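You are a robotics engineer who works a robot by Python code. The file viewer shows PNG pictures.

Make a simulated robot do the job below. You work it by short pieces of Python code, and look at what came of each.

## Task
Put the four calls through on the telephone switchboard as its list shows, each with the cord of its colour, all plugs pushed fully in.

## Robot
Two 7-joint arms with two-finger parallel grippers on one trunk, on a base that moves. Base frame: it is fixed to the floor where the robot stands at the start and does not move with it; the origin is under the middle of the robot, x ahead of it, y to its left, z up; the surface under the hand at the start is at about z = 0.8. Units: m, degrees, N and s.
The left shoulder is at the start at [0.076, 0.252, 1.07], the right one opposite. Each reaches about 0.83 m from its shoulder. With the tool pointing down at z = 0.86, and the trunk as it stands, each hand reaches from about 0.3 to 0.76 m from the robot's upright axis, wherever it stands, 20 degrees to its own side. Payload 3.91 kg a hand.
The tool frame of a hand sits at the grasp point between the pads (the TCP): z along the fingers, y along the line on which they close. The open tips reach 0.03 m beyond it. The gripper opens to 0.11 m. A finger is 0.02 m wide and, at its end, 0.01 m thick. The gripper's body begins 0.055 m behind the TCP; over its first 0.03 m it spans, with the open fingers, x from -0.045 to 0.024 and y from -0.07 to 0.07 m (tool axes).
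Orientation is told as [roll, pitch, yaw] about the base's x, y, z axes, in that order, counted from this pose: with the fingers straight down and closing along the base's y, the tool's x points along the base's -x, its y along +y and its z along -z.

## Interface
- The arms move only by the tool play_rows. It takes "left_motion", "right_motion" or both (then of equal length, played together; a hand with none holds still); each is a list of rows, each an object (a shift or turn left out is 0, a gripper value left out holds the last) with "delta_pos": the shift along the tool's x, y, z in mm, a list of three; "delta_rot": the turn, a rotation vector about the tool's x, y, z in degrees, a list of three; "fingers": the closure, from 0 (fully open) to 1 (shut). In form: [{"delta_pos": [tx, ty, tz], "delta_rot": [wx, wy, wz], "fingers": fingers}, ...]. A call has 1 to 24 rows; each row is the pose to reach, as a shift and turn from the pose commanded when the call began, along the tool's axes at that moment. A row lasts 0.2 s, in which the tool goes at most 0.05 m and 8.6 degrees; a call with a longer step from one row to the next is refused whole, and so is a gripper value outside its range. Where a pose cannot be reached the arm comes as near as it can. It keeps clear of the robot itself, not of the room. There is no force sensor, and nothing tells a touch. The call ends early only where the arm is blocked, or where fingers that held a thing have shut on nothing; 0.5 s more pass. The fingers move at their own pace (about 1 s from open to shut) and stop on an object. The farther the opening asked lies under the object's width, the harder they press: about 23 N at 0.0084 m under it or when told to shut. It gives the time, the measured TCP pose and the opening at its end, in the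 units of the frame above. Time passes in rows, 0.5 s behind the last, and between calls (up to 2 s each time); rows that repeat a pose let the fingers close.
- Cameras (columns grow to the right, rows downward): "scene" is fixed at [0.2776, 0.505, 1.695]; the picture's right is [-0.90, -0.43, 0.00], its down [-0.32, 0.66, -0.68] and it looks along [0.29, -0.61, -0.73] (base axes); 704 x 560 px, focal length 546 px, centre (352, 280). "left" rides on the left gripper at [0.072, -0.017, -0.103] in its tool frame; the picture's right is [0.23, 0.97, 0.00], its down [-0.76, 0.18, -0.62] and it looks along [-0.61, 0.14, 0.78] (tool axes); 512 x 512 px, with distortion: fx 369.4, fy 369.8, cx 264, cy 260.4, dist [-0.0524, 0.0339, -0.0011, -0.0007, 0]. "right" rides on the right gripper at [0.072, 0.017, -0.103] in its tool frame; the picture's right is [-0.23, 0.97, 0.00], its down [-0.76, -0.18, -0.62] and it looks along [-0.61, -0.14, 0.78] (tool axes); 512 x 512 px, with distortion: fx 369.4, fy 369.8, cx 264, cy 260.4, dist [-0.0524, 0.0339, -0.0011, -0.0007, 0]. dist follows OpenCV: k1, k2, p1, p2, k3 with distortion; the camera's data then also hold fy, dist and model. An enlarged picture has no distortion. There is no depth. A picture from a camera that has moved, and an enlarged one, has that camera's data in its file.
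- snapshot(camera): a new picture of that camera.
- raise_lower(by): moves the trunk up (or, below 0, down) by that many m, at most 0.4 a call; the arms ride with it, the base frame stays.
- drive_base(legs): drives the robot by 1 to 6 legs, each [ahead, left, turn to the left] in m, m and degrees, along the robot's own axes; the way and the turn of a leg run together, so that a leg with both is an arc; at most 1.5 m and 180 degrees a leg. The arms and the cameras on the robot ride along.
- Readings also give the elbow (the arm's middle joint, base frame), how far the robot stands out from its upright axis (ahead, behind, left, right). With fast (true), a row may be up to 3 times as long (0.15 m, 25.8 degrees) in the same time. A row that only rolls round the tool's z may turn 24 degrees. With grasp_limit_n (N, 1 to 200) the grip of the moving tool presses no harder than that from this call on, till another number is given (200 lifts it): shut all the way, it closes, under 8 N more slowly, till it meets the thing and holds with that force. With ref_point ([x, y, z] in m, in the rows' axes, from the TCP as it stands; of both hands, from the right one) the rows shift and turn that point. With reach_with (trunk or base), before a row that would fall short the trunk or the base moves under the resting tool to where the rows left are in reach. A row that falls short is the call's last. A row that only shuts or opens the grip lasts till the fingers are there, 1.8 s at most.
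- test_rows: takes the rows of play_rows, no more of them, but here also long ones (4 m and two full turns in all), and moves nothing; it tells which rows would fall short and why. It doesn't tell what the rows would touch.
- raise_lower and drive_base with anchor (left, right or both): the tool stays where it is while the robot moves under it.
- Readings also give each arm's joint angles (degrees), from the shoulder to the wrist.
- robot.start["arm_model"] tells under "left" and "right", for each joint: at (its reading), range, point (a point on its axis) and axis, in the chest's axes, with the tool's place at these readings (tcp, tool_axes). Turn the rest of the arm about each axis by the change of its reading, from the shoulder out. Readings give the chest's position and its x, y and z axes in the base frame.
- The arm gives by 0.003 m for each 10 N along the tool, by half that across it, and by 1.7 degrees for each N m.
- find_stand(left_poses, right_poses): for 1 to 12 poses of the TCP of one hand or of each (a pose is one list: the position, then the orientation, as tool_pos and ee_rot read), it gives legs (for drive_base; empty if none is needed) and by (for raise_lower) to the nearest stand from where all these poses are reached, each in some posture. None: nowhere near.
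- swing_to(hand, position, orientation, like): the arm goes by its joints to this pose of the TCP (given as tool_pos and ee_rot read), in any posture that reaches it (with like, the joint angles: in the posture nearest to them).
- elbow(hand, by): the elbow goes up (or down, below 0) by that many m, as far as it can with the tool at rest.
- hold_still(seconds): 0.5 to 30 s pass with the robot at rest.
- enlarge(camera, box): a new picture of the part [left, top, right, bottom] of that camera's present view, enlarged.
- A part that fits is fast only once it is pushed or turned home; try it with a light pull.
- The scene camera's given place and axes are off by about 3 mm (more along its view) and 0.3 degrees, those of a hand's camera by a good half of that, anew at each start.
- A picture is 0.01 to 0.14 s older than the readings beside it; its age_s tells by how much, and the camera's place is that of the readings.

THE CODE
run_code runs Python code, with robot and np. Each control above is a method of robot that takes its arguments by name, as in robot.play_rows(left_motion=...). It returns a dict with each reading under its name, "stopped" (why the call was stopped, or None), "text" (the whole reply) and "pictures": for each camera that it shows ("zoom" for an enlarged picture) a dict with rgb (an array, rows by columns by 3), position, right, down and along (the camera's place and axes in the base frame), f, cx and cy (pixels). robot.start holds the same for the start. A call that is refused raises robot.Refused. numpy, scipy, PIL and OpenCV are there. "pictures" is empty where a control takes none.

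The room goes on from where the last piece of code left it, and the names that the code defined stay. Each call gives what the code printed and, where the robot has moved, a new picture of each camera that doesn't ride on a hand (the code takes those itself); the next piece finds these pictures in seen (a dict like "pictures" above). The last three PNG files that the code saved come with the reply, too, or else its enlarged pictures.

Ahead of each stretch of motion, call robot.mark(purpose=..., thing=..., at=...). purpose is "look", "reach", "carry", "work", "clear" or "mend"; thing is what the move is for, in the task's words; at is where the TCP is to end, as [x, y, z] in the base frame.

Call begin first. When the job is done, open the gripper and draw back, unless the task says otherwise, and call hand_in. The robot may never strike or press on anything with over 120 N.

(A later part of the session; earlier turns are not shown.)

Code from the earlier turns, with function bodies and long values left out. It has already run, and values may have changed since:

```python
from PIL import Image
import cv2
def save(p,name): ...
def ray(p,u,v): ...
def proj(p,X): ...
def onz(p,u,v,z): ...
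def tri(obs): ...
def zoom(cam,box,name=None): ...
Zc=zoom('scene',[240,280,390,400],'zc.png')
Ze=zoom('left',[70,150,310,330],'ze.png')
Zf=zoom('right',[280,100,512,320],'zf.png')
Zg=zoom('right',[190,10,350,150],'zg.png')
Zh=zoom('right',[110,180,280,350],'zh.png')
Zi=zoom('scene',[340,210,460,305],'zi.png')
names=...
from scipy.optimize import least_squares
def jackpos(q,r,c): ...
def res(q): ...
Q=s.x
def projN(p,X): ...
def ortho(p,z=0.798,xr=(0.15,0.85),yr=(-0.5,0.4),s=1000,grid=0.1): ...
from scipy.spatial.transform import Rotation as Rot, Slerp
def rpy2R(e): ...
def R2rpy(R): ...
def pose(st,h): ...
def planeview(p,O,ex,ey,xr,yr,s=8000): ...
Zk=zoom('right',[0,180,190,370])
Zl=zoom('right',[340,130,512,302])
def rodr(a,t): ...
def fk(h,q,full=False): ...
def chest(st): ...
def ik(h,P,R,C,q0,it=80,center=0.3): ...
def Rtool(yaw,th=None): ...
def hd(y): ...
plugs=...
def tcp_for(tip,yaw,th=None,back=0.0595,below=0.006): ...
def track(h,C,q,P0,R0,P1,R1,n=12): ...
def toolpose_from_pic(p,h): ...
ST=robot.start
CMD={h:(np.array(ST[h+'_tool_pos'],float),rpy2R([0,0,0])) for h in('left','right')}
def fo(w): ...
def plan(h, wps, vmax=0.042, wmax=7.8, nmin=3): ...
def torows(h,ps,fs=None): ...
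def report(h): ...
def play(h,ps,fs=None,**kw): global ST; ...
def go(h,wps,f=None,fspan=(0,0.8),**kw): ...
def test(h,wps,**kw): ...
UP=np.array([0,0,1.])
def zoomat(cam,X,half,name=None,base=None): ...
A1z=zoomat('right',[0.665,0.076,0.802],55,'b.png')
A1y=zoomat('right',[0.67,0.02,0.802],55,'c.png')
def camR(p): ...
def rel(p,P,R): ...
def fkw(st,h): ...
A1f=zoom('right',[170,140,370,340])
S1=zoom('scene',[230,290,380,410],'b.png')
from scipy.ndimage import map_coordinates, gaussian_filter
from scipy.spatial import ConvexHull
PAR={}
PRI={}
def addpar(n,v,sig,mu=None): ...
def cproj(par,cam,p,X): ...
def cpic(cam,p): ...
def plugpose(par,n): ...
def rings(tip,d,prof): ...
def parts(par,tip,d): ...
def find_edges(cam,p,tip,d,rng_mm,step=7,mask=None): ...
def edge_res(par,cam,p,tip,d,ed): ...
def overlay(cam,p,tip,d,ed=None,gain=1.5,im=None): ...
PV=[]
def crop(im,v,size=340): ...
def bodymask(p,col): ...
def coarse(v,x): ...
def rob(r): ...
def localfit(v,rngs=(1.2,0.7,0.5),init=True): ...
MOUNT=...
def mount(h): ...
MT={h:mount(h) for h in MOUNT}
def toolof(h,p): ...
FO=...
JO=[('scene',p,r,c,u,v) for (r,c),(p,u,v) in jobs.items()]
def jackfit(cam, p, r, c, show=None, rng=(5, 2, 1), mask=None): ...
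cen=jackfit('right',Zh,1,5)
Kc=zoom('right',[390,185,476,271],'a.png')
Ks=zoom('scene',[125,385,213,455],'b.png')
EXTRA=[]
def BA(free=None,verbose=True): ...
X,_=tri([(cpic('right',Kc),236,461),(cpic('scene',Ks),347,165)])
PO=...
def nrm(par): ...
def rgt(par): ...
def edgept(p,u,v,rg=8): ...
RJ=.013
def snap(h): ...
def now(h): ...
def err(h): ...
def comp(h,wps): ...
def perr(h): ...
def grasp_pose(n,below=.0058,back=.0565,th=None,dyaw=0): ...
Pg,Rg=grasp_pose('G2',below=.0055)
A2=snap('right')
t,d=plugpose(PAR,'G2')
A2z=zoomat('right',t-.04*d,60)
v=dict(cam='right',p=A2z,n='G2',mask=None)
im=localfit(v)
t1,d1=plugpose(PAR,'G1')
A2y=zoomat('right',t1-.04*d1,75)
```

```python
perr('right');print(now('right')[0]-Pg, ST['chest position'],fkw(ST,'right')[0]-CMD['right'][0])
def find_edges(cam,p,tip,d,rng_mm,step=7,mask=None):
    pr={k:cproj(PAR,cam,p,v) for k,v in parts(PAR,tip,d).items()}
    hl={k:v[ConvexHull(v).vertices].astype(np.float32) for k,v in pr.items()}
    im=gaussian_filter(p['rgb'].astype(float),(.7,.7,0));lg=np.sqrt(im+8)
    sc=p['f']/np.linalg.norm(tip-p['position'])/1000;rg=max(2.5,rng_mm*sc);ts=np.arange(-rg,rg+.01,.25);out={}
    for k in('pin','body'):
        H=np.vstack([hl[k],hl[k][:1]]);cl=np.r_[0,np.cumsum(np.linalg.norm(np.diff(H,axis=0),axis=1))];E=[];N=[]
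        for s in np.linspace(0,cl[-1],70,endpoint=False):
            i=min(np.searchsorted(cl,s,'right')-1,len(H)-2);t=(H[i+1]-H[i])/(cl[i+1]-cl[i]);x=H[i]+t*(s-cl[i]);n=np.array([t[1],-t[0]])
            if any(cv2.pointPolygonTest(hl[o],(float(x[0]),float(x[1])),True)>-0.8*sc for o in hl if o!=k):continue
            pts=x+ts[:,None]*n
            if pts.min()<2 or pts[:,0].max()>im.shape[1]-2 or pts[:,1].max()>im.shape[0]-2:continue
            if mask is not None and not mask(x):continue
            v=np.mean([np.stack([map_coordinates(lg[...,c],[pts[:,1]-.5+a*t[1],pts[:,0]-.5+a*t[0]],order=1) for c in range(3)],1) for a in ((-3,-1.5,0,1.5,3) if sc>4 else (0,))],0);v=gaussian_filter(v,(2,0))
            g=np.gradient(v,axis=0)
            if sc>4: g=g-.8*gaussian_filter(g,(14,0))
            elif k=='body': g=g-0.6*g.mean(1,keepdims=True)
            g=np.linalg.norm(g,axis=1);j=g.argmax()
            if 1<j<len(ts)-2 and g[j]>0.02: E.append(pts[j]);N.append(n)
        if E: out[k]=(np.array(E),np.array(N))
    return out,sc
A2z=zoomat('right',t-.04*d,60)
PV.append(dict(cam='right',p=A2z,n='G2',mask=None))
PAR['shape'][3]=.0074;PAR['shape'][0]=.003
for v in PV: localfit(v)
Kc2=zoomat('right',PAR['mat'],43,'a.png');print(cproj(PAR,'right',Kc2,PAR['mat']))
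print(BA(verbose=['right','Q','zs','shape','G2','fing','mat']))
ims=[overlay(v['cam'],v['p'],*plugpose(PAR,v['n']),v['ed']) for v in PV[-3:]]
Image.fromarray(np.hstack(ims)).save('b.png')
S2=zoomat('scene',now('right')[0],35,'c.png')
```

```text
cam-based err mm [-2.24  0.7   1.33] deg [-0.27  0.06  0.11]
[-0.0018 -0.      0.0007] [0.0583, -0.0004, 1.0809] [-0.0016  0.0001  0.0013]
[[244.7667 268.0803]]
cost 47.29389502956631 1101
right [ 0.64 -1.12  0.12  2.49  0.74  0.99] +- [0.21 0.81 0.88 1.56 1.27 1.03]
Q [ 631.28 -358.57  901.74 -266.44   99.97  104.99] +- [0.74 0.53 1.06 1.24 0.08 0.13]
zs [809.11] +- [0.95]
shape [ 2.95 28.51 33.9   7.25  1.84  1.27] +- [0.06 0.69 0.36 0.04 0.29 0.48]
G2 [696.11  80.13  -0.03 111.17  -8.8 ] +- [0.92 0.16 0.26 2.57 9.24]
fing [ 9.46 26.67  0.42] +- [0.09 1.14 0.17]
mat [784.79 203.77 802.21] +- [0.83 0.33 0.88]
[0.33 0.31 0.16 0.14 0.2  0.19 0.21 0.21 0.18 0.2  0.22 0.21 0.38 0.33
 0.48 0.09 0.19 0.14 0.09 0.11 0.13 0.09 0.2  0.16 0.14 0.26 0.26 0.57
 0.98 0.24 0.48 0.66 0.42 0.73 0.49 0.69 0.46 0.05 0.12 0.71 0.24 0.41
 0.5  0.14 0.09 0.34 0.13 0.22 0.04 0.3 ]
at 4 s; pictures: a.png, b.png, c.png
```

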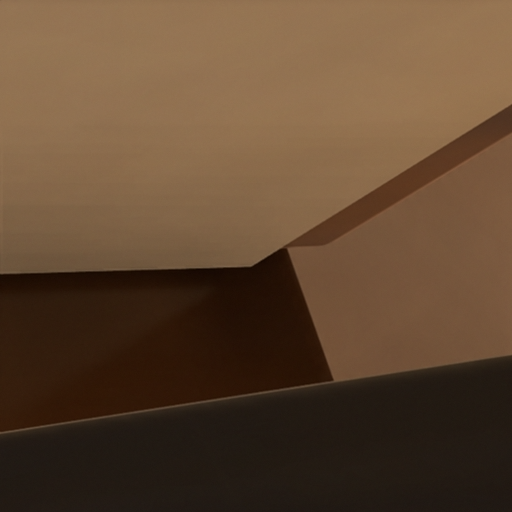

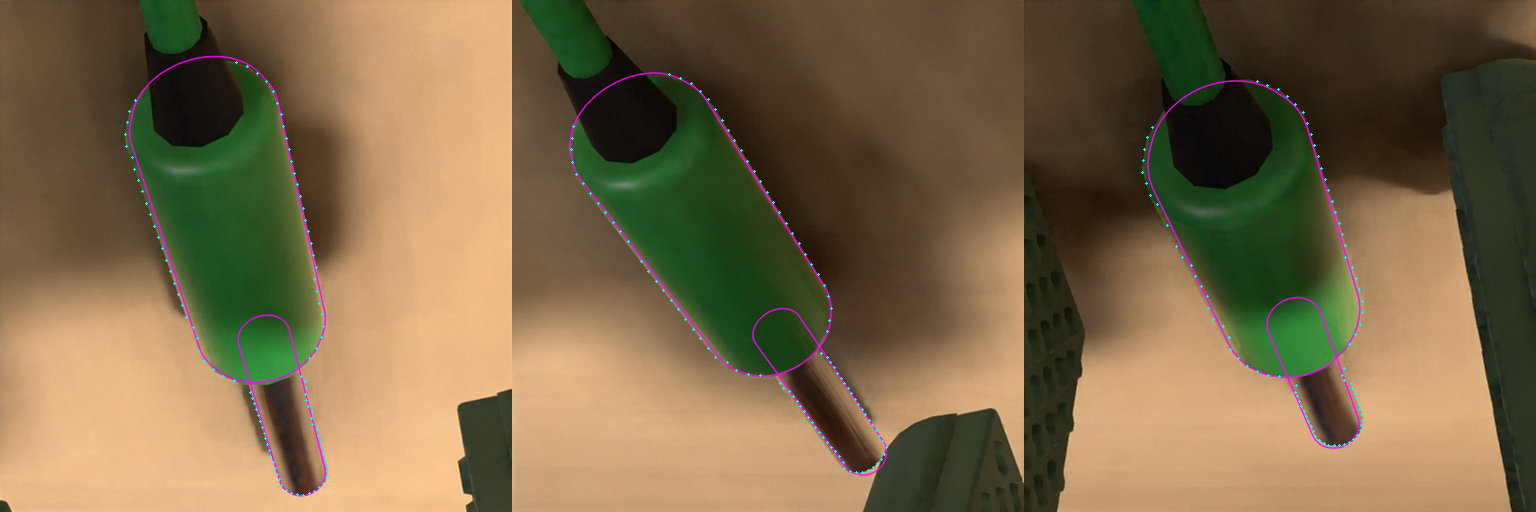

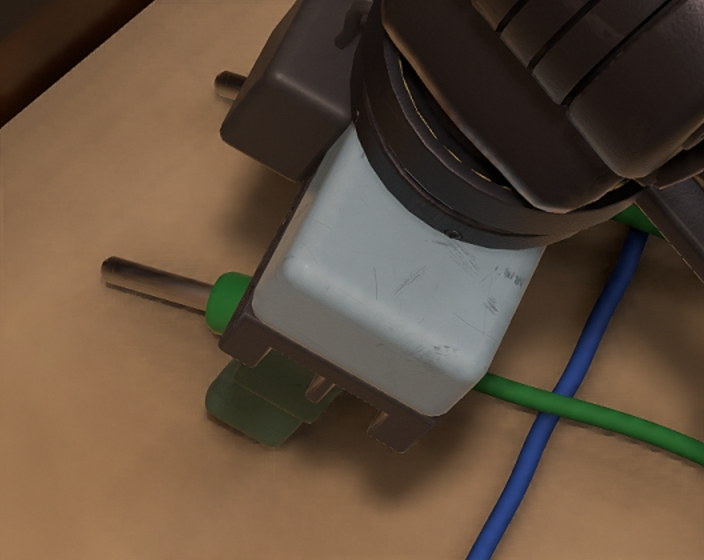

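```python
addpar('eb',[0.],[1.])
def edge_res(par,cam,p,tip,d,ed):
    pa=parts(par,tip,d);r=[np.zeros(0)];far=p['f']/np.linalg.norm(tip-p['position'])<4000
    for k,(E,N) in ed.items(): r.append((cproj(par,cam,p,pa[k])@N.T).max(0)-(E*N).sum(1)-(par['eb'][0] if far else 0))
    return np.concatenate(r)
PO.append(('right',Kc2,'mat',251,267,2.))
PAR['shape'][3]=.0075;PAR['eb'][0]=.7
print(BA(verbose=['right','Q','zs','shape','G2','fing','mat','eb']))
def plug_in_tool(h,n):
    P,R=now(h);t,d=plugpose(PAR,n);cor=P+R@[PAR['fing'][0],0,PAR['fing'][1]]
    print('corner back %.1f below %.1f'%((t-cor)@d*1000,(PAR['zs'][0]-cor[2])*1000),'tip',R.T@(t-P)*1000,'dir',R.T@d)
    return R.T@(t-P),R.T@d
plug_in_tool('right','G2')
P,R=CMD['right'];P2=P+.002*hd(6.5)-.0015*UP
play('right',[(P2,R),(P2,R)],[fo(.028),1.0])
perr('right');plug_in_tool('right','G2')
A3=snap('right');save(A3,'a.png')
t,d=plugpose(PAR,'G2');A3z=zoomat('right',t-.04*d,60);S3=zoomat('scene',t-.03*d,35)
Image.fromarray(overlay('right',A3z,t,d,gain=2)).resize((1024,1024),Image.BICUBIC).save('b.png');Image.fromarray(overlay('scene',S3,t,d)).save('c.png')
```

```text
cost 40.21819034277354 1104
right [ 0.56 -1.   -0.04  2.55  1.21  1.33] +- [0.21 0.8  0.86 1.54 1.22 0.95]
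Q [ 631.44 -358.56  901.67 -266.24   99.98  104.99] +- [0.72 0.52 1.05 1.21 0.08 0.13]
zs [809.05] +- [0.94]
shape [ 3.01 28.31 34.18  7.41  1.87  1.27] +- [0.06 0.66 0.35 0.04 0.29 0.48]
G2 [696.17  80.23  -0.04 115.24  -7.82] +- [0.89 0.15 0.25 2.52 8.01]
fing [ 9.47 26.5   0.43] +- [0.09 1.12 0.17]
mat [784.69 204.08 802.41] +- [0.8  0.32 0.87]
eb [598.96] +- [1000.]
[0.27 0.23 0.14 0.14 0.2  0.17 0.18 0.19 0.18 0.17 0.14 0.12 0.32 0.31
 0.4  0.06 0.17 0.14 0.1  0.11 0.11 0.11 0.19 0.18 0.13 0.23 0.23 0.5
 0.95 0.27 0.51 0.59 0.42 0.73 0.45 1.21 0.43 0.05 0.18 1.27 1.55 0.28
 0.53 0.43 0.07 0.14 0.4  0.15 0.31 0.1  0.35]
corner back 58.1 below 4.6 tip [-44.4004   0.0349  48.8751] dir [-0.8873  0.0012  0.4612]
right t 5.0 pos [0.638  0.0734 0.8306] rpy [0.0, -27.0, 6.4] w 0.0135 err mm [-1.   0.7  1. ] deg [-0.16  0.09 -0.02] q [118.7, -3.1, -98.6, 63.6, -114.1, 68.9, -113.0] stopped None
cam-based err mm [-2.12 -1.04  1.65] deg [-0.28  0.05  0.16]
corner back 56.2 below 5.8 tip [-43.2236   1.724   46.9446] dir [-0.8873  0.0004  0.4613]
at 5 s; pictures: scene, a.png, b.png, c.png
```

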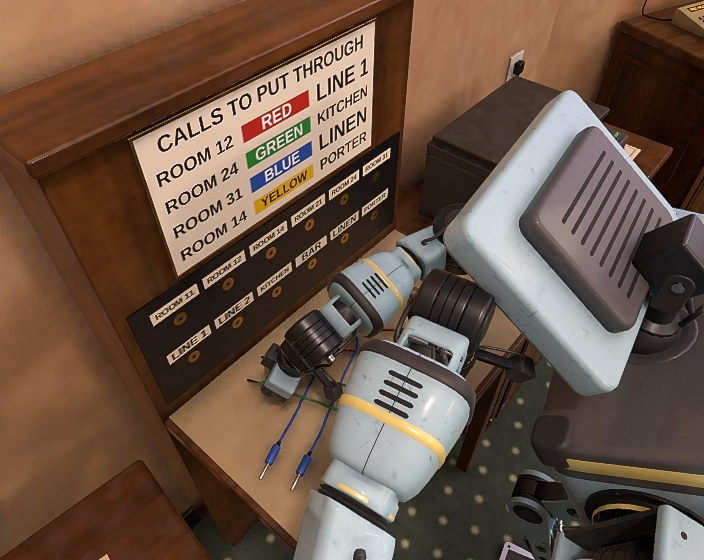

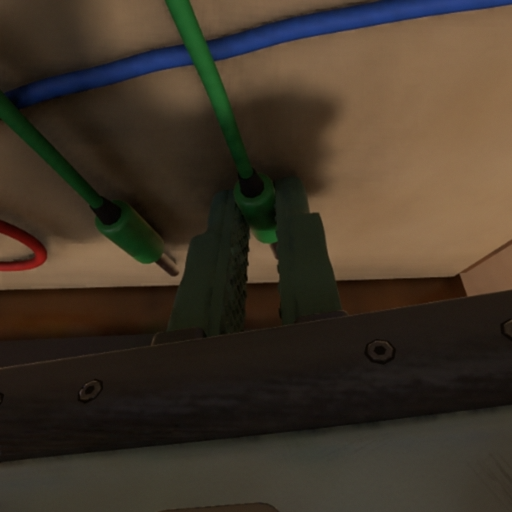

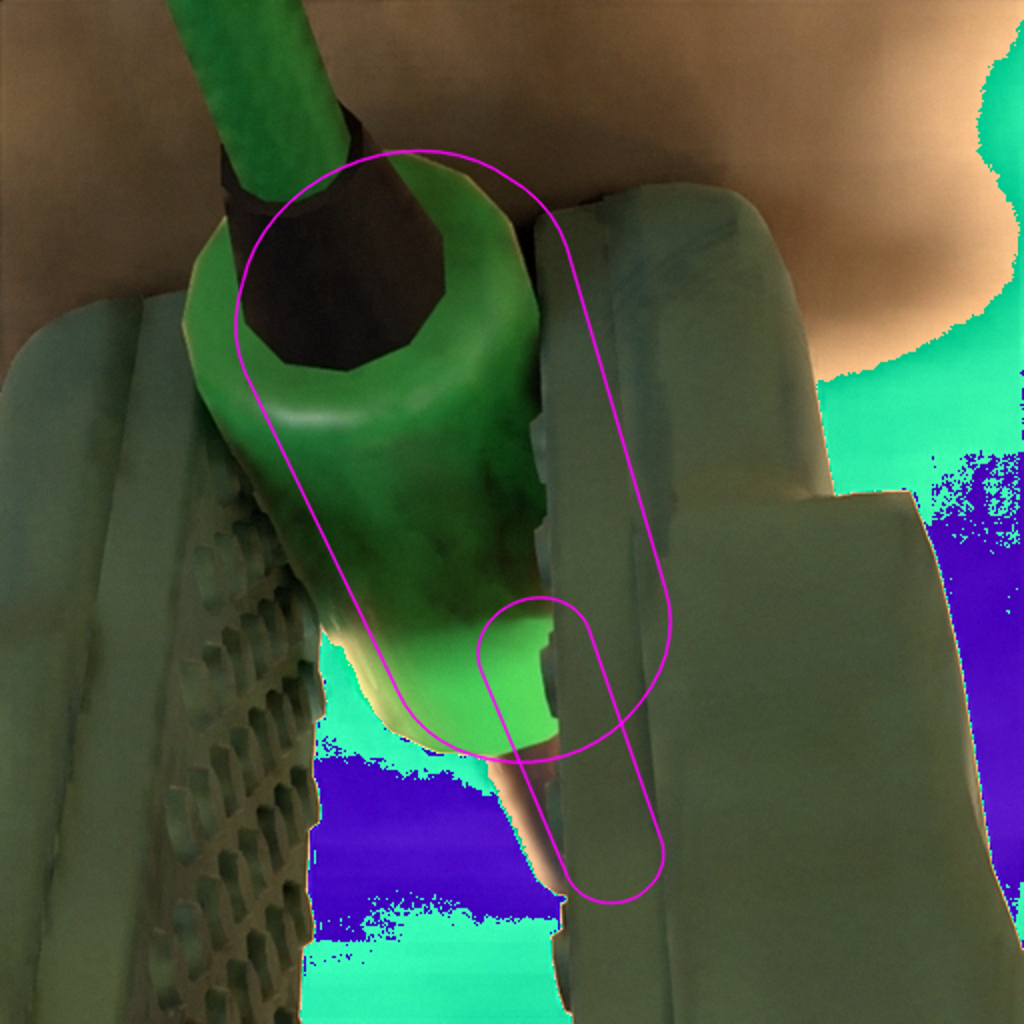

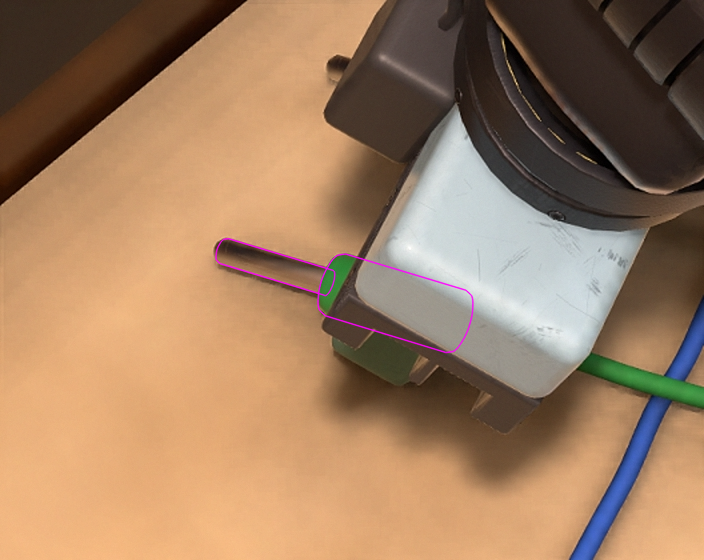

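```python
STN={}
def repose(p,h,sid):
    P,R=STN[sid];t,Rm=MT[h];p['position']=P+R@t;p['right'],p['down'],p['along']=(R@Rm).T;p['st']=sid;return p
def fuse(lst):
    w=np.array([a[2] for a in lst]);wr=np.array([a[3] for a in lst])
    return (np.array([a[0] for a in lst])*w[:,None]).sum(0)/w.sum(),Rot.from_matrix([a[1] for a in lst]).mean(wr).as_matrix()
def mkstation(sid,h,read,p):
    STN[sid]=fuse([(*read,5.,1.),(*toolof(h,p),1.,1.)]);addpar(sid,[0]*6,[.0004]*3+[.0008]*3)
for sid,h,read,ps in [('sR0','right',pose(robot.start,'right'),[Zf,Zg,Zh,Zk,Zl]),('sL0','left',pose(robot.start,'left'),[Ze]),('sA1','right',(np.array([.6291,.0721,.8792]),rpy2R([-.2,-26.9,7.9])),[A1z,A1y,A1f,Kc]),('sA2','right',(np.array([.6359,.0733,.8321]),rpy2R([-.1,-27,6.5])),[A2z,Kc2])]:
    mkstation(sid,h,read,ps[0])
    for p in ps: repose(p,h,sid)
def station(h):
    sid='s%s%.1f'%(h[0],ST['time'])
    if sid not in STN: mkstation(sid,h,pose(ST,h),snap(h))
    return sid
def now(h): return STN[station(h)]
def hz(h,X,half,name=None): return repose(zoomat(h,X,half,name),h,station(h))
def cproj(par,cam,p,X):
    if 'Rc' not in p or p.get('Rc_st')!=p.get('st'): p['Rc']=camR(p);p['Rc_st']=p.get('st')
    c=(np.atleast_2d(X)-p['position'])@p['Rc'];k=par[cam]
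    if p.get('st') and not p.get('intool'): k=k+par[p['st']]
    c=(c-k[:3])@Rot.from_rotvec(k[3:]).as_matrix()
    assert p.get('dist') is None
    return np.stack([p['cx']+p['f']*c[:,0]/c[:,2],p['cy']+p.get('fy',p['f'])*c[:,1]/c[:,2]],1)
def cpic(cam,p):
    k=PAR[cam]+(PAR[p['st']] if p.get('st') and not p.get('intool') else 0);R=camR(p);q={a:b for a,b in p.items() if a not in('Rc','st')};q['position']=p['position']+R@k[:3];R=R@Rot.from_rotvec(k[3:]).as_matrix();q['right'],q['down'],q['along']=R.T;return q
def intool(p): return {**p,'intool':True}
def overlay(cam,p,tip,d,ed=None,gain=1.5,im=None):
    if im is None: im=np.ascontiguousarray(np.clip(p['rgb']*float(gain),0,255).astype(np.uint8))
    for k,v in parts(PAR,tip,d).items():
        if k=='boot':continue
        v=cproj(PAR,cam,p,v)-.5;cv2.polylines(im,[np.round(v[ConvexHull(v).vertices]*16).astype(np.int32)],True,(255,0,255),1,cv2.LINE_AA,4)
    if ed:
        for E,N in ed.values():
            for e in E: cv2.circle(im,(int(e[0]),int(e[1])),1,(0,255,255),-1)
    return im
EXTRA=[(b[0]|({'sR0','sA1'} if 'right' in b[0] else set()),b[1]) for b in EXTRA]
def BA(free=None,verbose=True):
    keys=free or list(PAR);sz=np.cumsum([0]+[len(PAR[k]) for k in keys])
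    def unp(x): return {**PAR,**{k:PRI[k][0]+PRI[k][1]*x[sz[i]:sz[i+1]] for i,k in enumerate(keys)}}
    blocks=[]
    for v in PV: blocks.append(({v['cam'],v['n'],'zs','shape','eb',v['p'].get('st')},lambda par,v=v:rob(edge_res(par,v['cam'],v['p'],*plugpose(par,v['n']),v['ed'])/(0.5+0.1*v['sc']))*.4))
    for cam,p,r,c,u,w in JO: blocks.append(({cam,'Q',p.get('st')},lambda par,a=(cam,p,r,c,u,w):(cproj(par,a[0],a[1],jackpos(par['Q'],a[2],a[3]))[0]-a[4:6])/(0.4+a[1]['f']/np.linalg.norm(jackpos(Q,a[2],a[3])-a[1]['position'])*.00012)))
    for a in FO:
        def fr(par,a=a,PR=toolof(a[0],a[1]),p=intool(a[1])):
            h,_,sx,sy,w,u,v=a;P,R=PR;k=par['fing'];return (cproj(par,h,p,P+R@[sx*k[0],sy*(w/2+k[2]),k[1]])[0]-[u,v])/(p['f']/.15*.0002)
        blocks.append(({a[0],'fing'},fr))
    for a in PO: blocks.append(({a[0],a[2],a[1].get('st')},lambda par,a=a:(cproj(par,a[0],a[1],par[a[2]])[0]-a[3:5])/a[5]))
    blocks=[b for b in blocks+EXTRA if b[0]&set(keys)]
    def f(x): par=unp(x);return np.concatenate([b[1](par) for b in blocks]+[x])
    def jac(x):
        par=unp(x);r0=[b[1](par) for b in blocks];o=np.cumsum([0]+[len(r) for r in r0]);J=np.zeros((o[-1]+len(x),len(x)));J[o[-1]:]=np.eye(len(x))
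        for i,k in enumerate(keys):
            for j in range(sz[i],sz[i+1]):
                y=x.copy();y[j]+=1e-5;pp=unp(y)
                for bi,b in enumerate(blocks):
                    if k in b[0]: J[o[bi]:o[bi+1],j]=(b[1](pp)-r0[bi])/1e-5
        return J
    s=least_squares(f,np.concatenate([(PAR[k]-PRI[k][0])/PRI[k][1] for k in keys]),jac,max_nfev=20,ftol=1e-4)
    PAR.update(unp(s.x));sd=np.sqrt(np.diag(np.linalg.inv(s.jac.T@s.jac)))
    if verbose:
        print('cost',s.cost,len(s.fun))
        for i,k in enumerate(keys):
            if verbose is True or k in verbose: print(k,np.round(PAR[k]*1000,2),'+-',np.round(sd[sz[i]:sz[i+1]]*PRI[k][1]*1000,2))
    return np.array([np.round(np.sqrt(np.mean(b[1](PAR)**2)),2) for b in blocks])
for n in plugs: PRI[n][1][4]=.006
BA(verbose=['scene','right','Q','zs','shape','G2','fing','mat','eb','sR0','sA1','sA2'])
perr('right');tt,dd=plug_in_tool('right','G2')
HELD={}
def heldpose(x): return x[:3],np.array([-np.cos(x[3])*np.cos(x[4]),np.sin(x[4]),np.sin(x[3])*np.cos(x[4])])
def heldfit(h,x0,name='b.png',sig=(.0006,.0006,.0006,.02,.02),rngs=(1.5,.8,.5)):
    P,R=now(h);t,d=heldpose(x0);p=intool(hz(h,P+R@np.array([-.008,0,.029]),55));sg=1 if h=='right' else -1
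    w=ST[h+'_grip_width']/2
    a,b=cproj(PAR,h,p,np.array([P+R@[.0095,sg*(w-.0007),.026],P+R@[.0095,sg*(w-.0007),-.03]]))
    mask=lambda x:sg*((b-a)[0]*(x[1]-a[1])-(b-a)[1]*(x[0]-a[0]))>0
    W=lambda x:(P+R@heldpose(x)[0],R@heldpose(x)[1]);x=x0.copy()
    for rg in rngs:
        ed,sc=find_edges(h,p,*W(x),rg,mask=mask)
        x=least_squares(lambda y:np.r_[rob(edge_res(PAR,h,p,*W(y),ed)/sc/(.2*rg+.05))*.5,(y-x0)/sig],x,x_scale=[.001,.001,.001,.02,.02]).x
    print('held tip mm',np.round(x[:3]*1000,2),'pitch,yaw',np.round(np.degrees(x[3:]),2),'| prior',np.round(x0[:3]*1000,2),np.round(np.degrees(x0[3:]),2))
    im=overlay(h,p,*W(x),ed,gain=1.7)
    if name: Image.fromarray(im).resize((768,768),Image.BICUBIC).save(name)
    return x,im
x0=np.array([tt[0],0,tt[2],np.arcsin(dd[2]),0]);HELD['right'],_=heldfit('right',x0)
```

```text
cost 31.58788992243505 1128
scene [ 0.37 -1.61  2.69 -1.04  3.18  0.43] +- [1.48 1.46 1.21 1.2  1.33 1.2 ]
right [ 0.63 -0.91 -0.31  1.63  0.96 -0.13] +- [0.27 0.84 0.96 1.74 1.62 1.17]
Q [ 632.55 -358.64  901.93 -264.18  100.01  104.99] +- [0.84 0.58 1.16 1.49 0.09 0.13]
zs [809.55] +- [1.09]
shape [ 3.06 27.56 34.48  7.45  2.14  1.3 ] +- [0.06 0.59 0.39 0.05 0.29 0.48]
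G2 [695.66  80.43   0.05 118.67  -3.6 ] +- [0.97 0.33 0.26 2.54 4.87]
fing [ 9.47 26.13  0.42] +- [0.09 1.21 0.17]
mat [784.79 204.27 802.57] +- [0.89 0.48 1.06]
eb [819.18] +- [169.64]
sR0 [ 0.13 -0.02 -0.17 -0.06  0.13 -0.06] +- [0.36 0.38 0.39 0.75 0.74 0.75]
sA1 [-0.12 -0.1   0.18  0.15 -0.05 -0.34] +- [0.28 0.3  0.34 0.74 0.72 0.73]
sA2 [-0.01  0.01 -0.05  0.03 -0.03 -0.1 ] +- [0.29 0.31 0.35 0.76 0.73 0.76]
cam-based err mm [-1.22  0.38  1.14] deg [-0.22  0.07  0.07]
corner back 54.8 below 6.4 tip [-42.3535   0.7494  45.2725] dir [-0.8893  0.0054  0.4573]
held tip mm [-41.98  -0.01  45.59] pitch,yaw [26.98  0.35] | prior [-42.35   0.    45.27] [27.22  0.  ]
at 5 s; pictures: b.png
```

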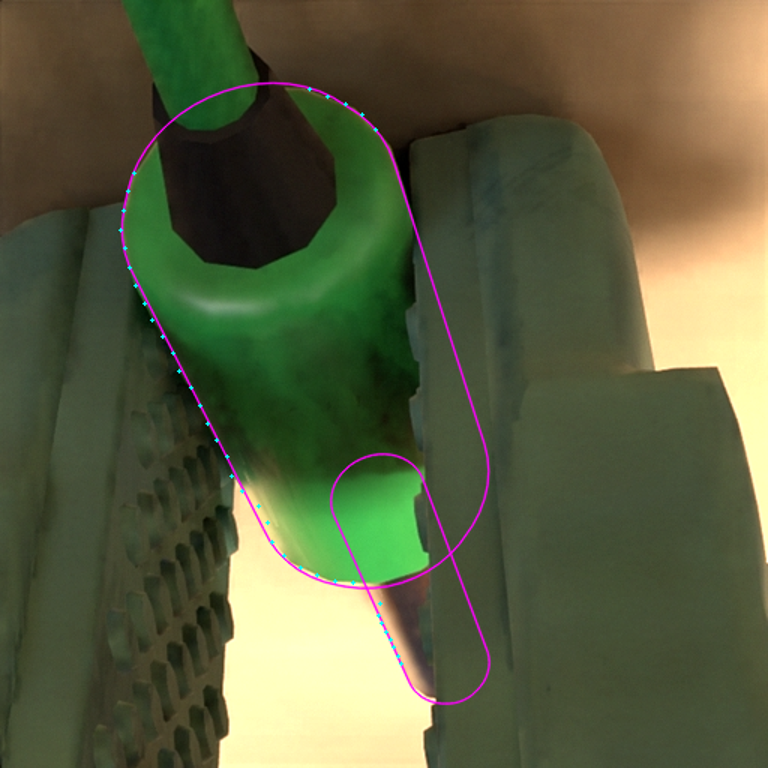

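```python
def plug_target(h,r,c,stand,right=0,up=0):
    t,d=heldpose(HELD[h]);n=nrm(PAR);R=Rtool(np.degrees(PAR['Q'][3]),np.degrees(HELD[h][3]))
    a=np.cross(R@d,n);R=Rot.from_rotvec(a).as_matrix()@R
    return jackpos(PAR['Q'],r,c)-stand*n+right*rgt(PAR)+up*UP-R@t,R
def tip_vs(h,r,c):
    P,R=now(h);t,d=heldpose(HELD[h]);e=P+R@t-jackpos(PAR['Q'],r,c);D=R@d
    print('by pose: tip in %.2f right %.2f up %.2f mm; dir right %.2f up %.2f deg'%(e@nrm(PAR)*1e3,e@rgt(PAR)*1e3,e[2]*1e3,np.degrees(D@rgt(PAR)),np.degrees(D[2])))
def midR(Ra,Rb,s): return Slerp([0,1],Rot.from_matrix([Ra,Rb]))(s).as_matrix()
def fl(P): return [float(x) for x in P]
h='right';P0,R0_=now(h);Pt,Rt=plug_target(h,1,2,.018,right=-.005)
robot.mark(purpose='carry',thing='green plug to the KITCHEN jack',at=fl(plug_target(h,1,2,.003)[0]))
go(h,comp(h,[(P0+.04*UP+.004*rgt(PAR),midR(R0_,Rt,.1)),(Pt-.02*nrm(PAR)-.035*rgt(PAR),midR(R0_,Rt,.9)),(Pt,Rt)]),vmax=.03)
perr(h);save(snap(h),'a.png')
HELD[h],_=heldfit(h,HELD[h]);tip_vs(h,1,2)
J=hz(h,jackpos(PAR['Q'],1,2),50,'c.png')
```

```text
right t 7.0 pos [ 0.6388 -0.0444  0.9234] rpy [0.3, -27.2, -15.9] w 0.0135 err mm [-1.3 -0.1  1. ] deg [-0.02 -0.22 -0.21] q [128.0, 11.9, -95.3, 79.0, -110.3, 83.9, -95.4] stopped None
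cam-based err mm [-1.46 -0.04  0.96] deg [ 0.02 -0.21 -0.17]
held tip mm [-41.77  -0.04  45.8 ] pitch,yaw [27.27  0.34] | prior [-41.98  -0.01  45.59] [26.98  0.35]
by pose: tip in -18.14 right -4.37 up -0.26 mm; dir right 0.25 up -0.09 deg
at 7 s; pictures: scene, a.png, b.png, c.png
```

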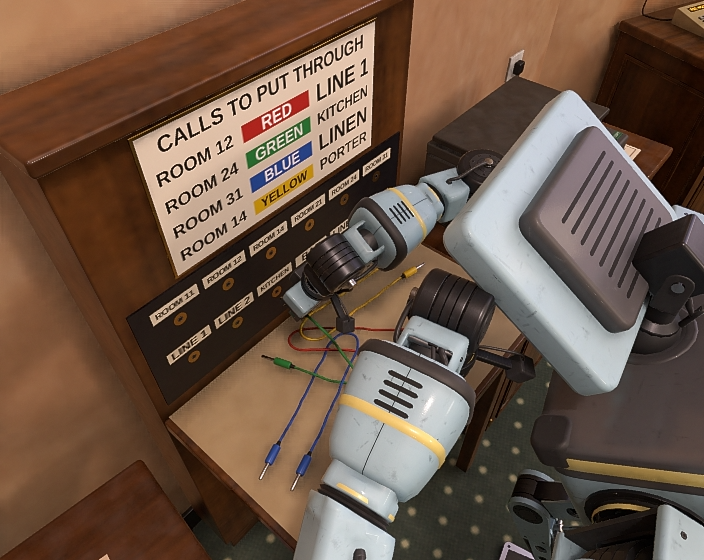

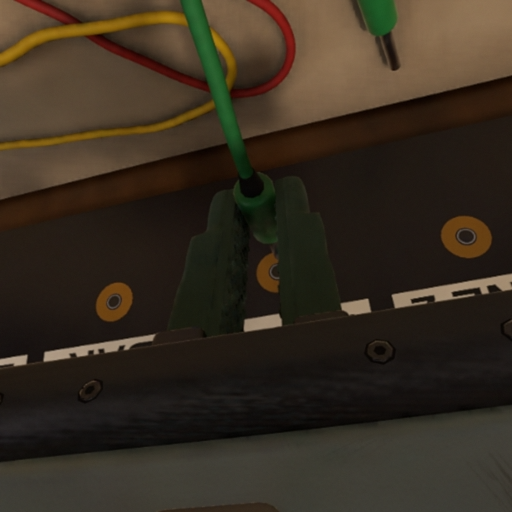

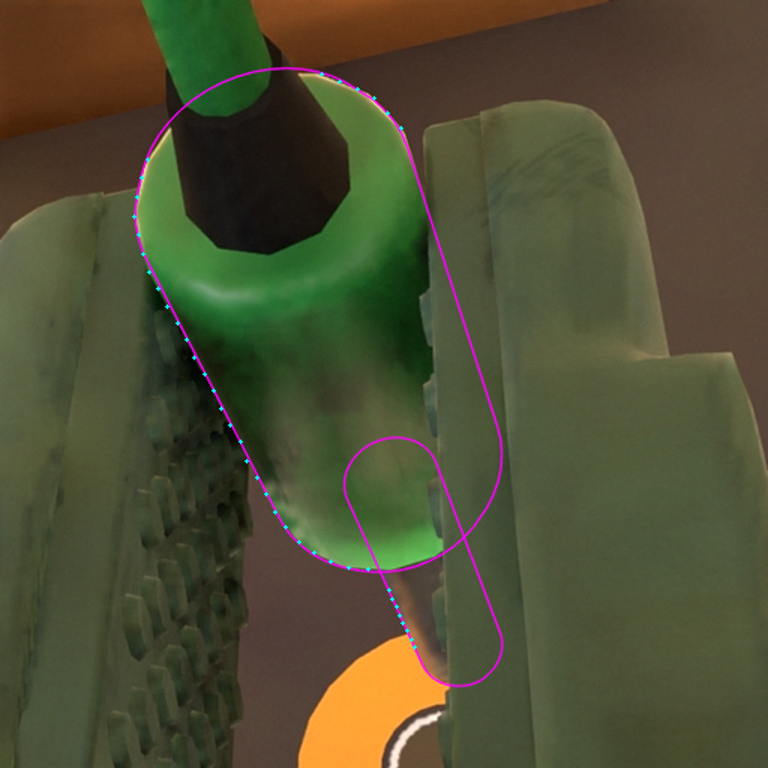

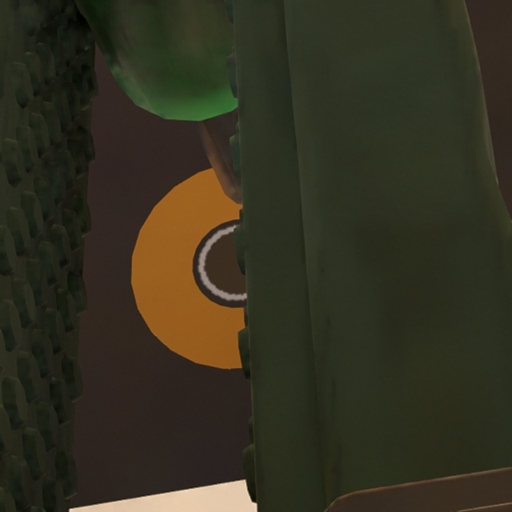

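```python
def true_tool(h):
    sid=station(h);P,R=STN[sid];t,Rm=MT[h];k=PAR[sid];Rc=R@Rm;c=P+R@t+Rc@k[:3];Rc=Rc@Rot.from_rotvec(k[3:]).as_matrix();R=Rc@Rm.T;return c-R@t,R
def tip_vs(h,r,c):
    P,R=true_tool(h);t,d=heldpose(HELD[h]);e=P+R@t-jackpos(PAR['Q'],r,c);D=R@d
    print('tip in %.2f right %.2f up %.2f mm; dir right %.2f up %.2f deg'%(e@nrm(PAR)*1e3,e@rgt(PAR)*1e3,e[2]*1e3,np.degrees(D@rgt(PAR)),np.degrees(D[2])))
    return e
def see_jacks(h,r,c,cols=None,name='c.png',add=True):
    P,R=now(h);sg=1 if h=='right' else -1;w=ST[h+'_grip_width']/2;ims=[]
    for rr,cc in (cols or [(r,k) for k in (c-1,c,c+1) if 0<=k<6]):
        p=hz(h,jackpos(PAR['Q'],rr,cc),50);mask=None
        if cc==c:
            a,b=cproj(PAR,h,intool(p),np.array([P+R@[.0095,sg*(w-.001),.026],P+R@[.0095,sg*(w-.001),-.03]]))
            t,d=heldpose(HELD[h]);v=cproj(PAR,h,intool(p),np.vstack([parts(PAR,P+R@t,R@d)[k] for k in('pin','body')]));H=v[ConvexHull(v).vertices].astype(np.float32)
            mask=lambda x:sg*((b-a)[0]*(x[1]-a[1])-(b-a)[1]*(x[0]-a[0]))>0 and cv2.pointPolygonTest(H,(float(x[0]),float(x[1])),True)<-5
        try:
            cen=jackfit(h,p,rr,cc,show='_j.png',rng=(4,1.5,.7),mask=mask);ims.append(np.array(Image.open('_j.png')))
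            if add: JO.append((h,p,rr,cc,*cen))
        except Exception as ex: print('fail',rr,cc,ex);ims.append(p['rgb'])
    import os
    if os.path.exists('_j.png'): os.remove('_j.png')
    Image.fromarray(np.hstack(ims)).save(name)
see_jacks(h,1,2)
t1,d1=plugpose(PAR,'G1')
BA(verbose=['scene','right','Q','zs','shape','G2','fing',station(h)])
HELD[h],_=heldfit(h,HELD[h],name=None);tip_vs(h,1,2)
S4=zoomat('scene',jackpos(PAR['Q'],1,2),35);P,R=true_tool(h);t,d=heldpose(HELD[h])
Image.fromarray(overlay('scene',S4,P+R@t,R@d)).save('b.png')
```

```text
jack LINE 2 offset mm (right,up,radius) [-0.07  0.57 12.2 ] 120
jack KITCHEN offset mm (right,up,radius) [ 0.39  0.25 12.24] 49
jack BAR offset mm (right,up,radius) [ 0.88 -0.05 12.24] 120
cost 34.01248204346408 1146
scene [ 0.51 -1.22  2.54 -0.8   3.3   0.77] +- [1.45 1.36 1.1  1.17 1.3  1.14]
right [ 0.73 -1.23  0.01  1.38  0.51 -1.07] +- [0.25 0.8  0.88 1.64 1.54 0.97]
Q [ 632.09 -358.5   902.07 -264.5   100.01  104.97] +- [0.69 0.47 1.03 1.42 0.09 0.13]
zs [809.36] +- [1.03]
shape [ 3.05 27.55 34.48  7.43  2.14  1.3 ] +- [0.06 0.59 0.39 0.05 0.29 0.48]
G2 [695.55  80.36   0.04 118.39  -3.94] +- [0.92 0.3  0.25 2.51 4.84]
fing [ 9.48 26.58  0.43] +- [0.09 1.14 0.17]
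sr7.0 [ 0.22 -0.04  0.22 -0.06  0.17 -0.66] +- [0.3  0.3  0.35 0.77 0.75 0.7 ]
held tip mm [-41.45   0.05  46.08] pitch,yaw [27.6  0.4] | prior [-41.77  -0.04  45.8 ] [27.27  0.34]
tip in -17.67 right -4.68 up -0.89 mm; dir right 0.14 up -0.42 deg
at 7 s; pictures: c.png, b.png
```

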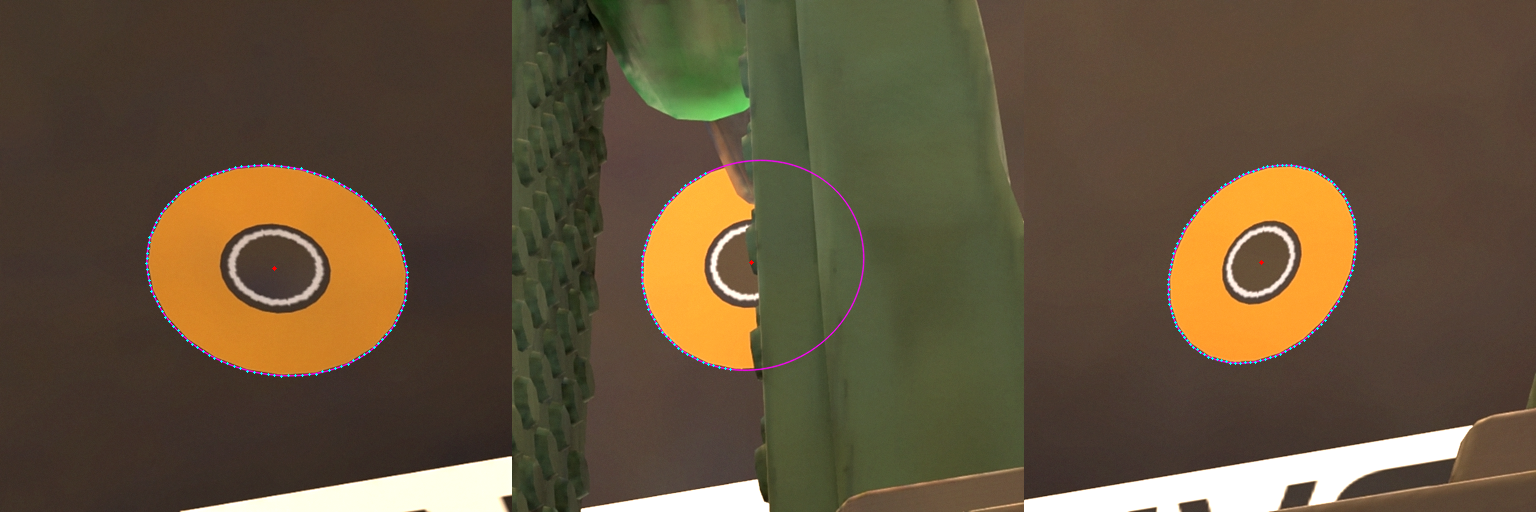

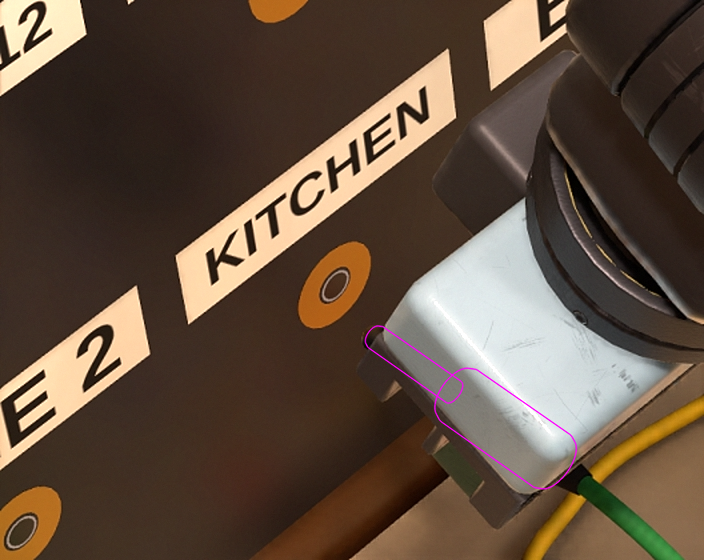

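```python
RJ=.0122
n=nrm(PAR);rt=rgt(PAR);P,R=CMD[h];Pa=P+.0047*rt+.0007*UP
robot.mark(purpose='work',thing='push the green plug into KITCHEN',at=fl(plug_target(h,1,2,-.028)[0]))
play(h,[(P+(Pa-P)*.7+.004*n,R),(Pa+.010*n,R),(Pa+.015*n,R),(Pa+.020*n,R),(Pa+.0245*n,R)])
perr(h);x,_=heldfit(h,HELD[h]);see_jacks(h,1,2,cols=[(1,1),(1,3)]);BA(free=[station(h)]);tip_vs(h,1,2)
```

```text
right t 8.5 pos [ 0.6621 -0.0559  0.9237] rpy [0.1, -27.3, -16.1] w 0.0135 err mm [-0.4 -0.6  0.6] deg [-0.22 -0.26 -0.5 ] q [127.7, 11.4, -95.2, 73.6, -110.1, 82.2, -99.9] stopped None
cam-based err mm [-0.49 -0.4   0.76] deg [-0.16 -0.28 -0.39]
held tip mm [-41.36  -0.16  46.18] pitch,yaw [27.72  0.12] | prior [-41.45   0.05  46.08] [27.6  0.4]
jack LINE 2 offset mm (right,up,radius) [ 1.18 -0.04 12.09] 90
jack BAR offset mm (right,up,radius) [ 0.76 -0.37 12.16] 120
cost 3.748569199934431 10
sr8.5 [ 0.72  0.01 -0.54 -0.06  0.69 -0.55] +- [0.19 0.16 0.16 0.75 0.73 0.63]
tip in 7.37 right -0.29 up 0.16 mm; dir right 0.33 up -0.30 deg
at 8 s; pictures: scene, b.png, c.png
```

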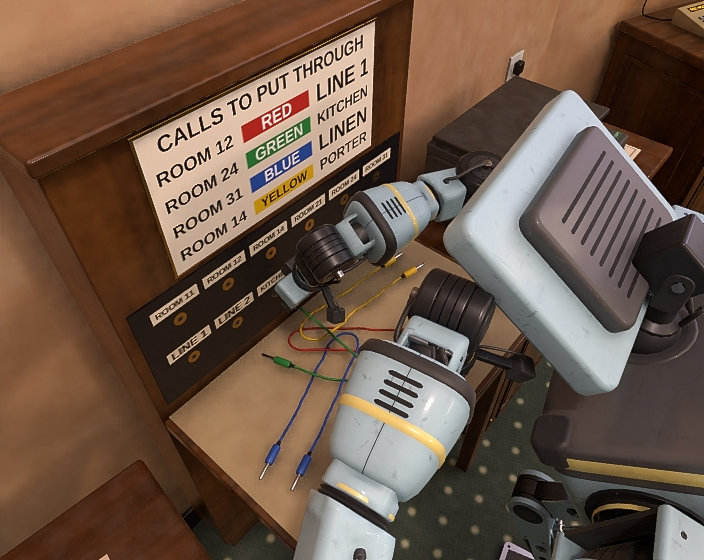

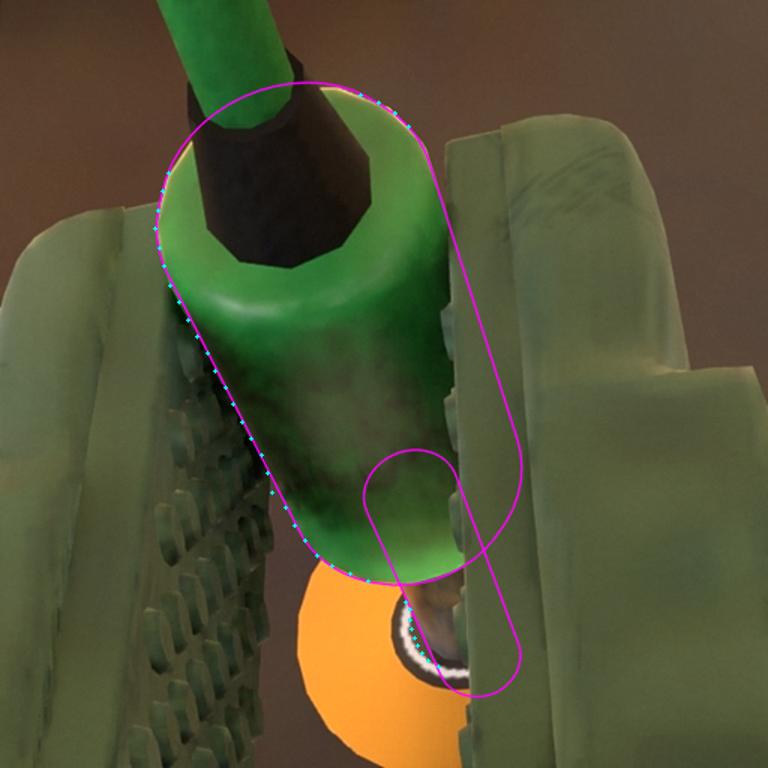

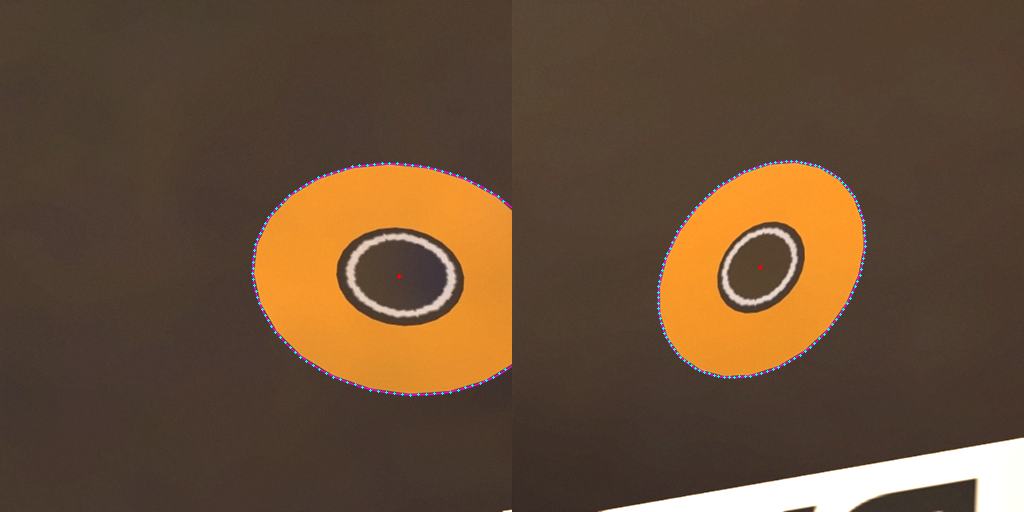

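```python
P,R=CMD[h]
play(h,[(P+s*n,R) for s in(.005,.011,.017,.021,.0235)])
def seated(h,r,c,name='b.png'):
    perr(h);sid=station(h);PRI[sid][1][:3]=.0008
    cols=[(r,k) for k in(c-1,c+1) if 0<=k<6]
    see_jacks(h,r,c,cols=cols);BA(free=[sid],verbose=False);tip_vs(h,r,c)
    P,R=now(h);t,d=heldpose(HELD[h]);p=intool(hz(h,P+R@np.array([-.008,0,.029]),55))
    Image.fromarray(overlay(h,p,P+R@t,R@d,gain=1.7)).resize((768,768),Image.BICUBIC).save(name)
seated(h,1,2)
```

```text
right t 10.0 pos [ 0.6782 -0.0595  0.9243] rpy [0.1, -26.6, -15.7] w 0.0139 err mm [-7.   1.9  1.2] deg [-0.03  0.41 -0.1 ] q [127.2, 9.7, -95.0, 67.3, -109.1, 81.1, -104.5] stopped None
cam-based err mm [-6.92  1.97  0.98] deg [-0.07  0.4  -0.14]
jack LINE 2 offset mm (right,up,radius) [-0.92 -0.72 12.31] 66
jack BAR offset mm (right,up,radius) [ 1.14 -1.2  12.26] 120
tip in 25.48 right -0.06 up -0.49 mm; dir right 0.11 up -0.97 deg
at 10 s; pictures: scene, c.png, b.png
```

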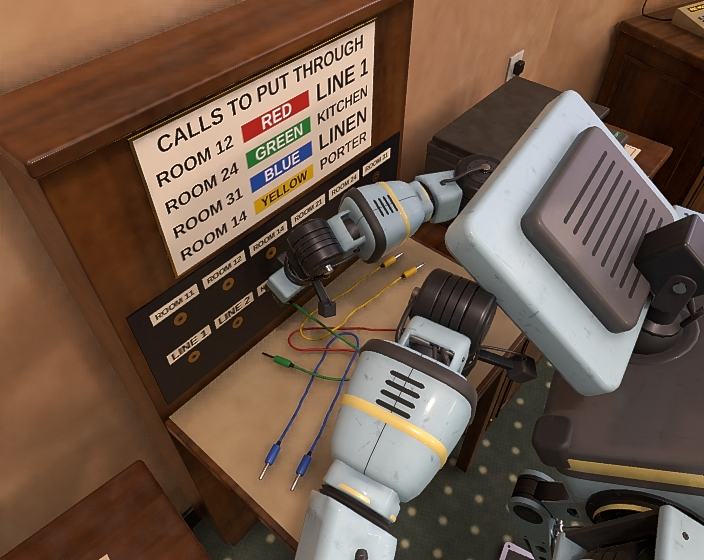

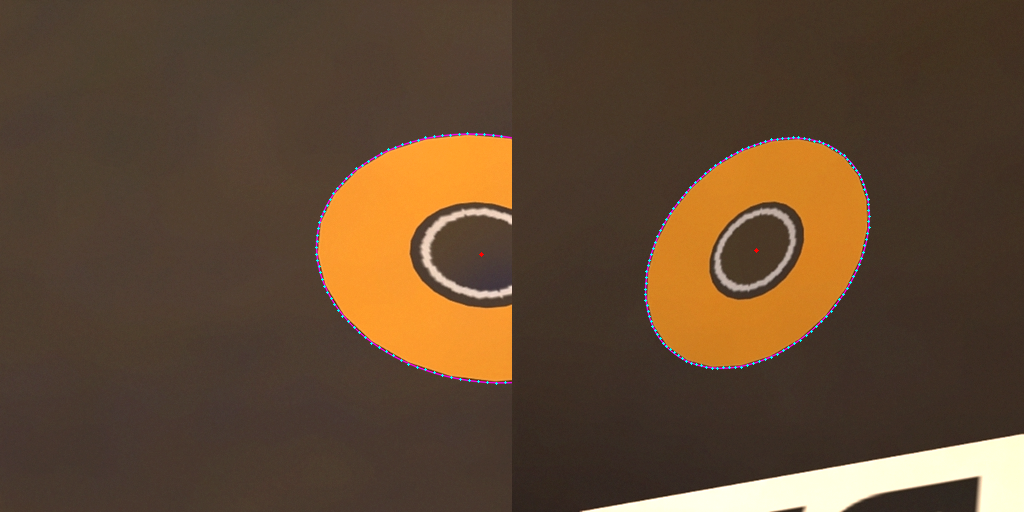

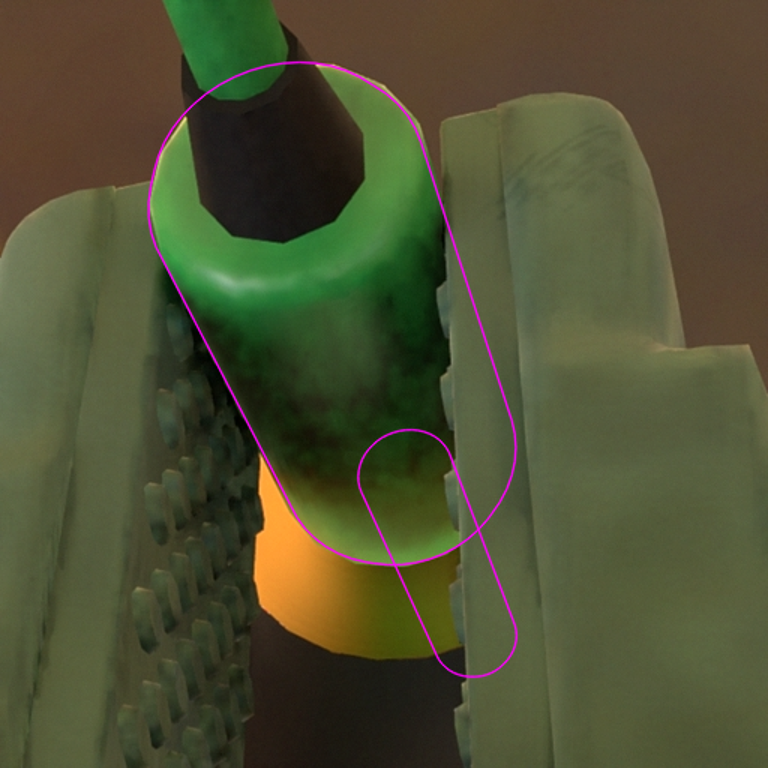

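```python
P,R=true_tool(h);S5=zoomat('scene',P+.06*UP,50)
im=np.ascontiguousarray(np.clip(S5['rgb']*1.6,0,255).astype(np.uint8))
for x,y,z in [(-.045,.02,-.055),(-.045,.02,-.085),(-.06,.02,-.085),(-.06,.02,-.12),(-.024,.07,-.055),(.024,.07,-.055)]:
    X=P+R@[x,y,z];u=cproj(PAR,'scene',S5,X)[0];cv2.circle(im,(int(u[0]),int(u[1])),3,(255,0,0),-1);print(x,y,z,u,(X-PAR['Q'][:3])@nrm(PAR))
Image.fromarray(im).save('a.png');save(snap(h),'b.png');print(ST['text'])
# black box corner, seen in three scene views
obs=[(S1,STN['sA1'],(152,277)),(S2,STN['sA2'],(220,133)),(S4,STN['sr7.0'],(433,181))]
s=least_squares(lambda x:np.concatenate([cproj(PAR,'scene',p,T[0]+T[1]@x)[0]-uv for p,T,uv in obs]),[-.05,.02,-.08]);print(s.x,s.fun,(P+R@s.x-PAR['Q'][:3])@nrm(PAR))
```

```text
-0.045 0.02 -0.055 [256.5975 272.1918] -0.016474427269172916
-0.045 0.02 -0.085 [276.953  232.7398] -0.029920912923437338
-0.06 0.02 -0.085 [244.9942 197.2517] -0.016512711488829088
-0.06 0.02 -0.12 [269.1115 147.3297] -0.032200278085470935
-0.024 0.07 -0.055 [182.7571 409.3237] -0.03479695770409321
0.024 0.07 -0.055 [285.3199 524.2137] -0.07770320229483962
time: 10.0
left_tool_pos: [0.3353, 0.1427, 1.0798]
left_ee_rot: [0.0, -0.2, 0.0]
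left_grip_width: 0.1103
left_joint angles: [141.9, 38.3, -70.8, 125.6, 122.3, -105.0, 94.4]
left_elbow: [0.3349, 0.4351, 1.1728]
right_tool_pos: [0.6782, -0.0595, 0.9243]
right_ee_rot: [0.1, -26.6, -15.7]
right_grip_width: 0.0139
right_joint angles: [127.2, 9.7, -95.0, 67.3, -109.1, 81.1, -104.5]
right_elbow: [0.4077, -0.2783, 1.098]
right joints allow a turn about the tool's z of: [300.0, -70.0]
trunk travel left (down, up): [-0.334, 0.181]
robot x, y, heading: [0.0013, -0.0012, -0.1]
stands out: [0.705, 0.311, 0.508, 0.349]
chest position: [0.0575, 0.0003, 1.0804]
chest axes: [[0.8508, 0.0, -0.5255], [0.0001, 1.0, 0.0001], [0.5255, -0.0001, 0.8508]]
[-0.045   0.0149 -0.0627] [-0.8265 -3.0045  0.4501  1.3047 -0.1423  0.5138] -0.019995877452837384
at 10 s; pictures: a.png, b.png
```

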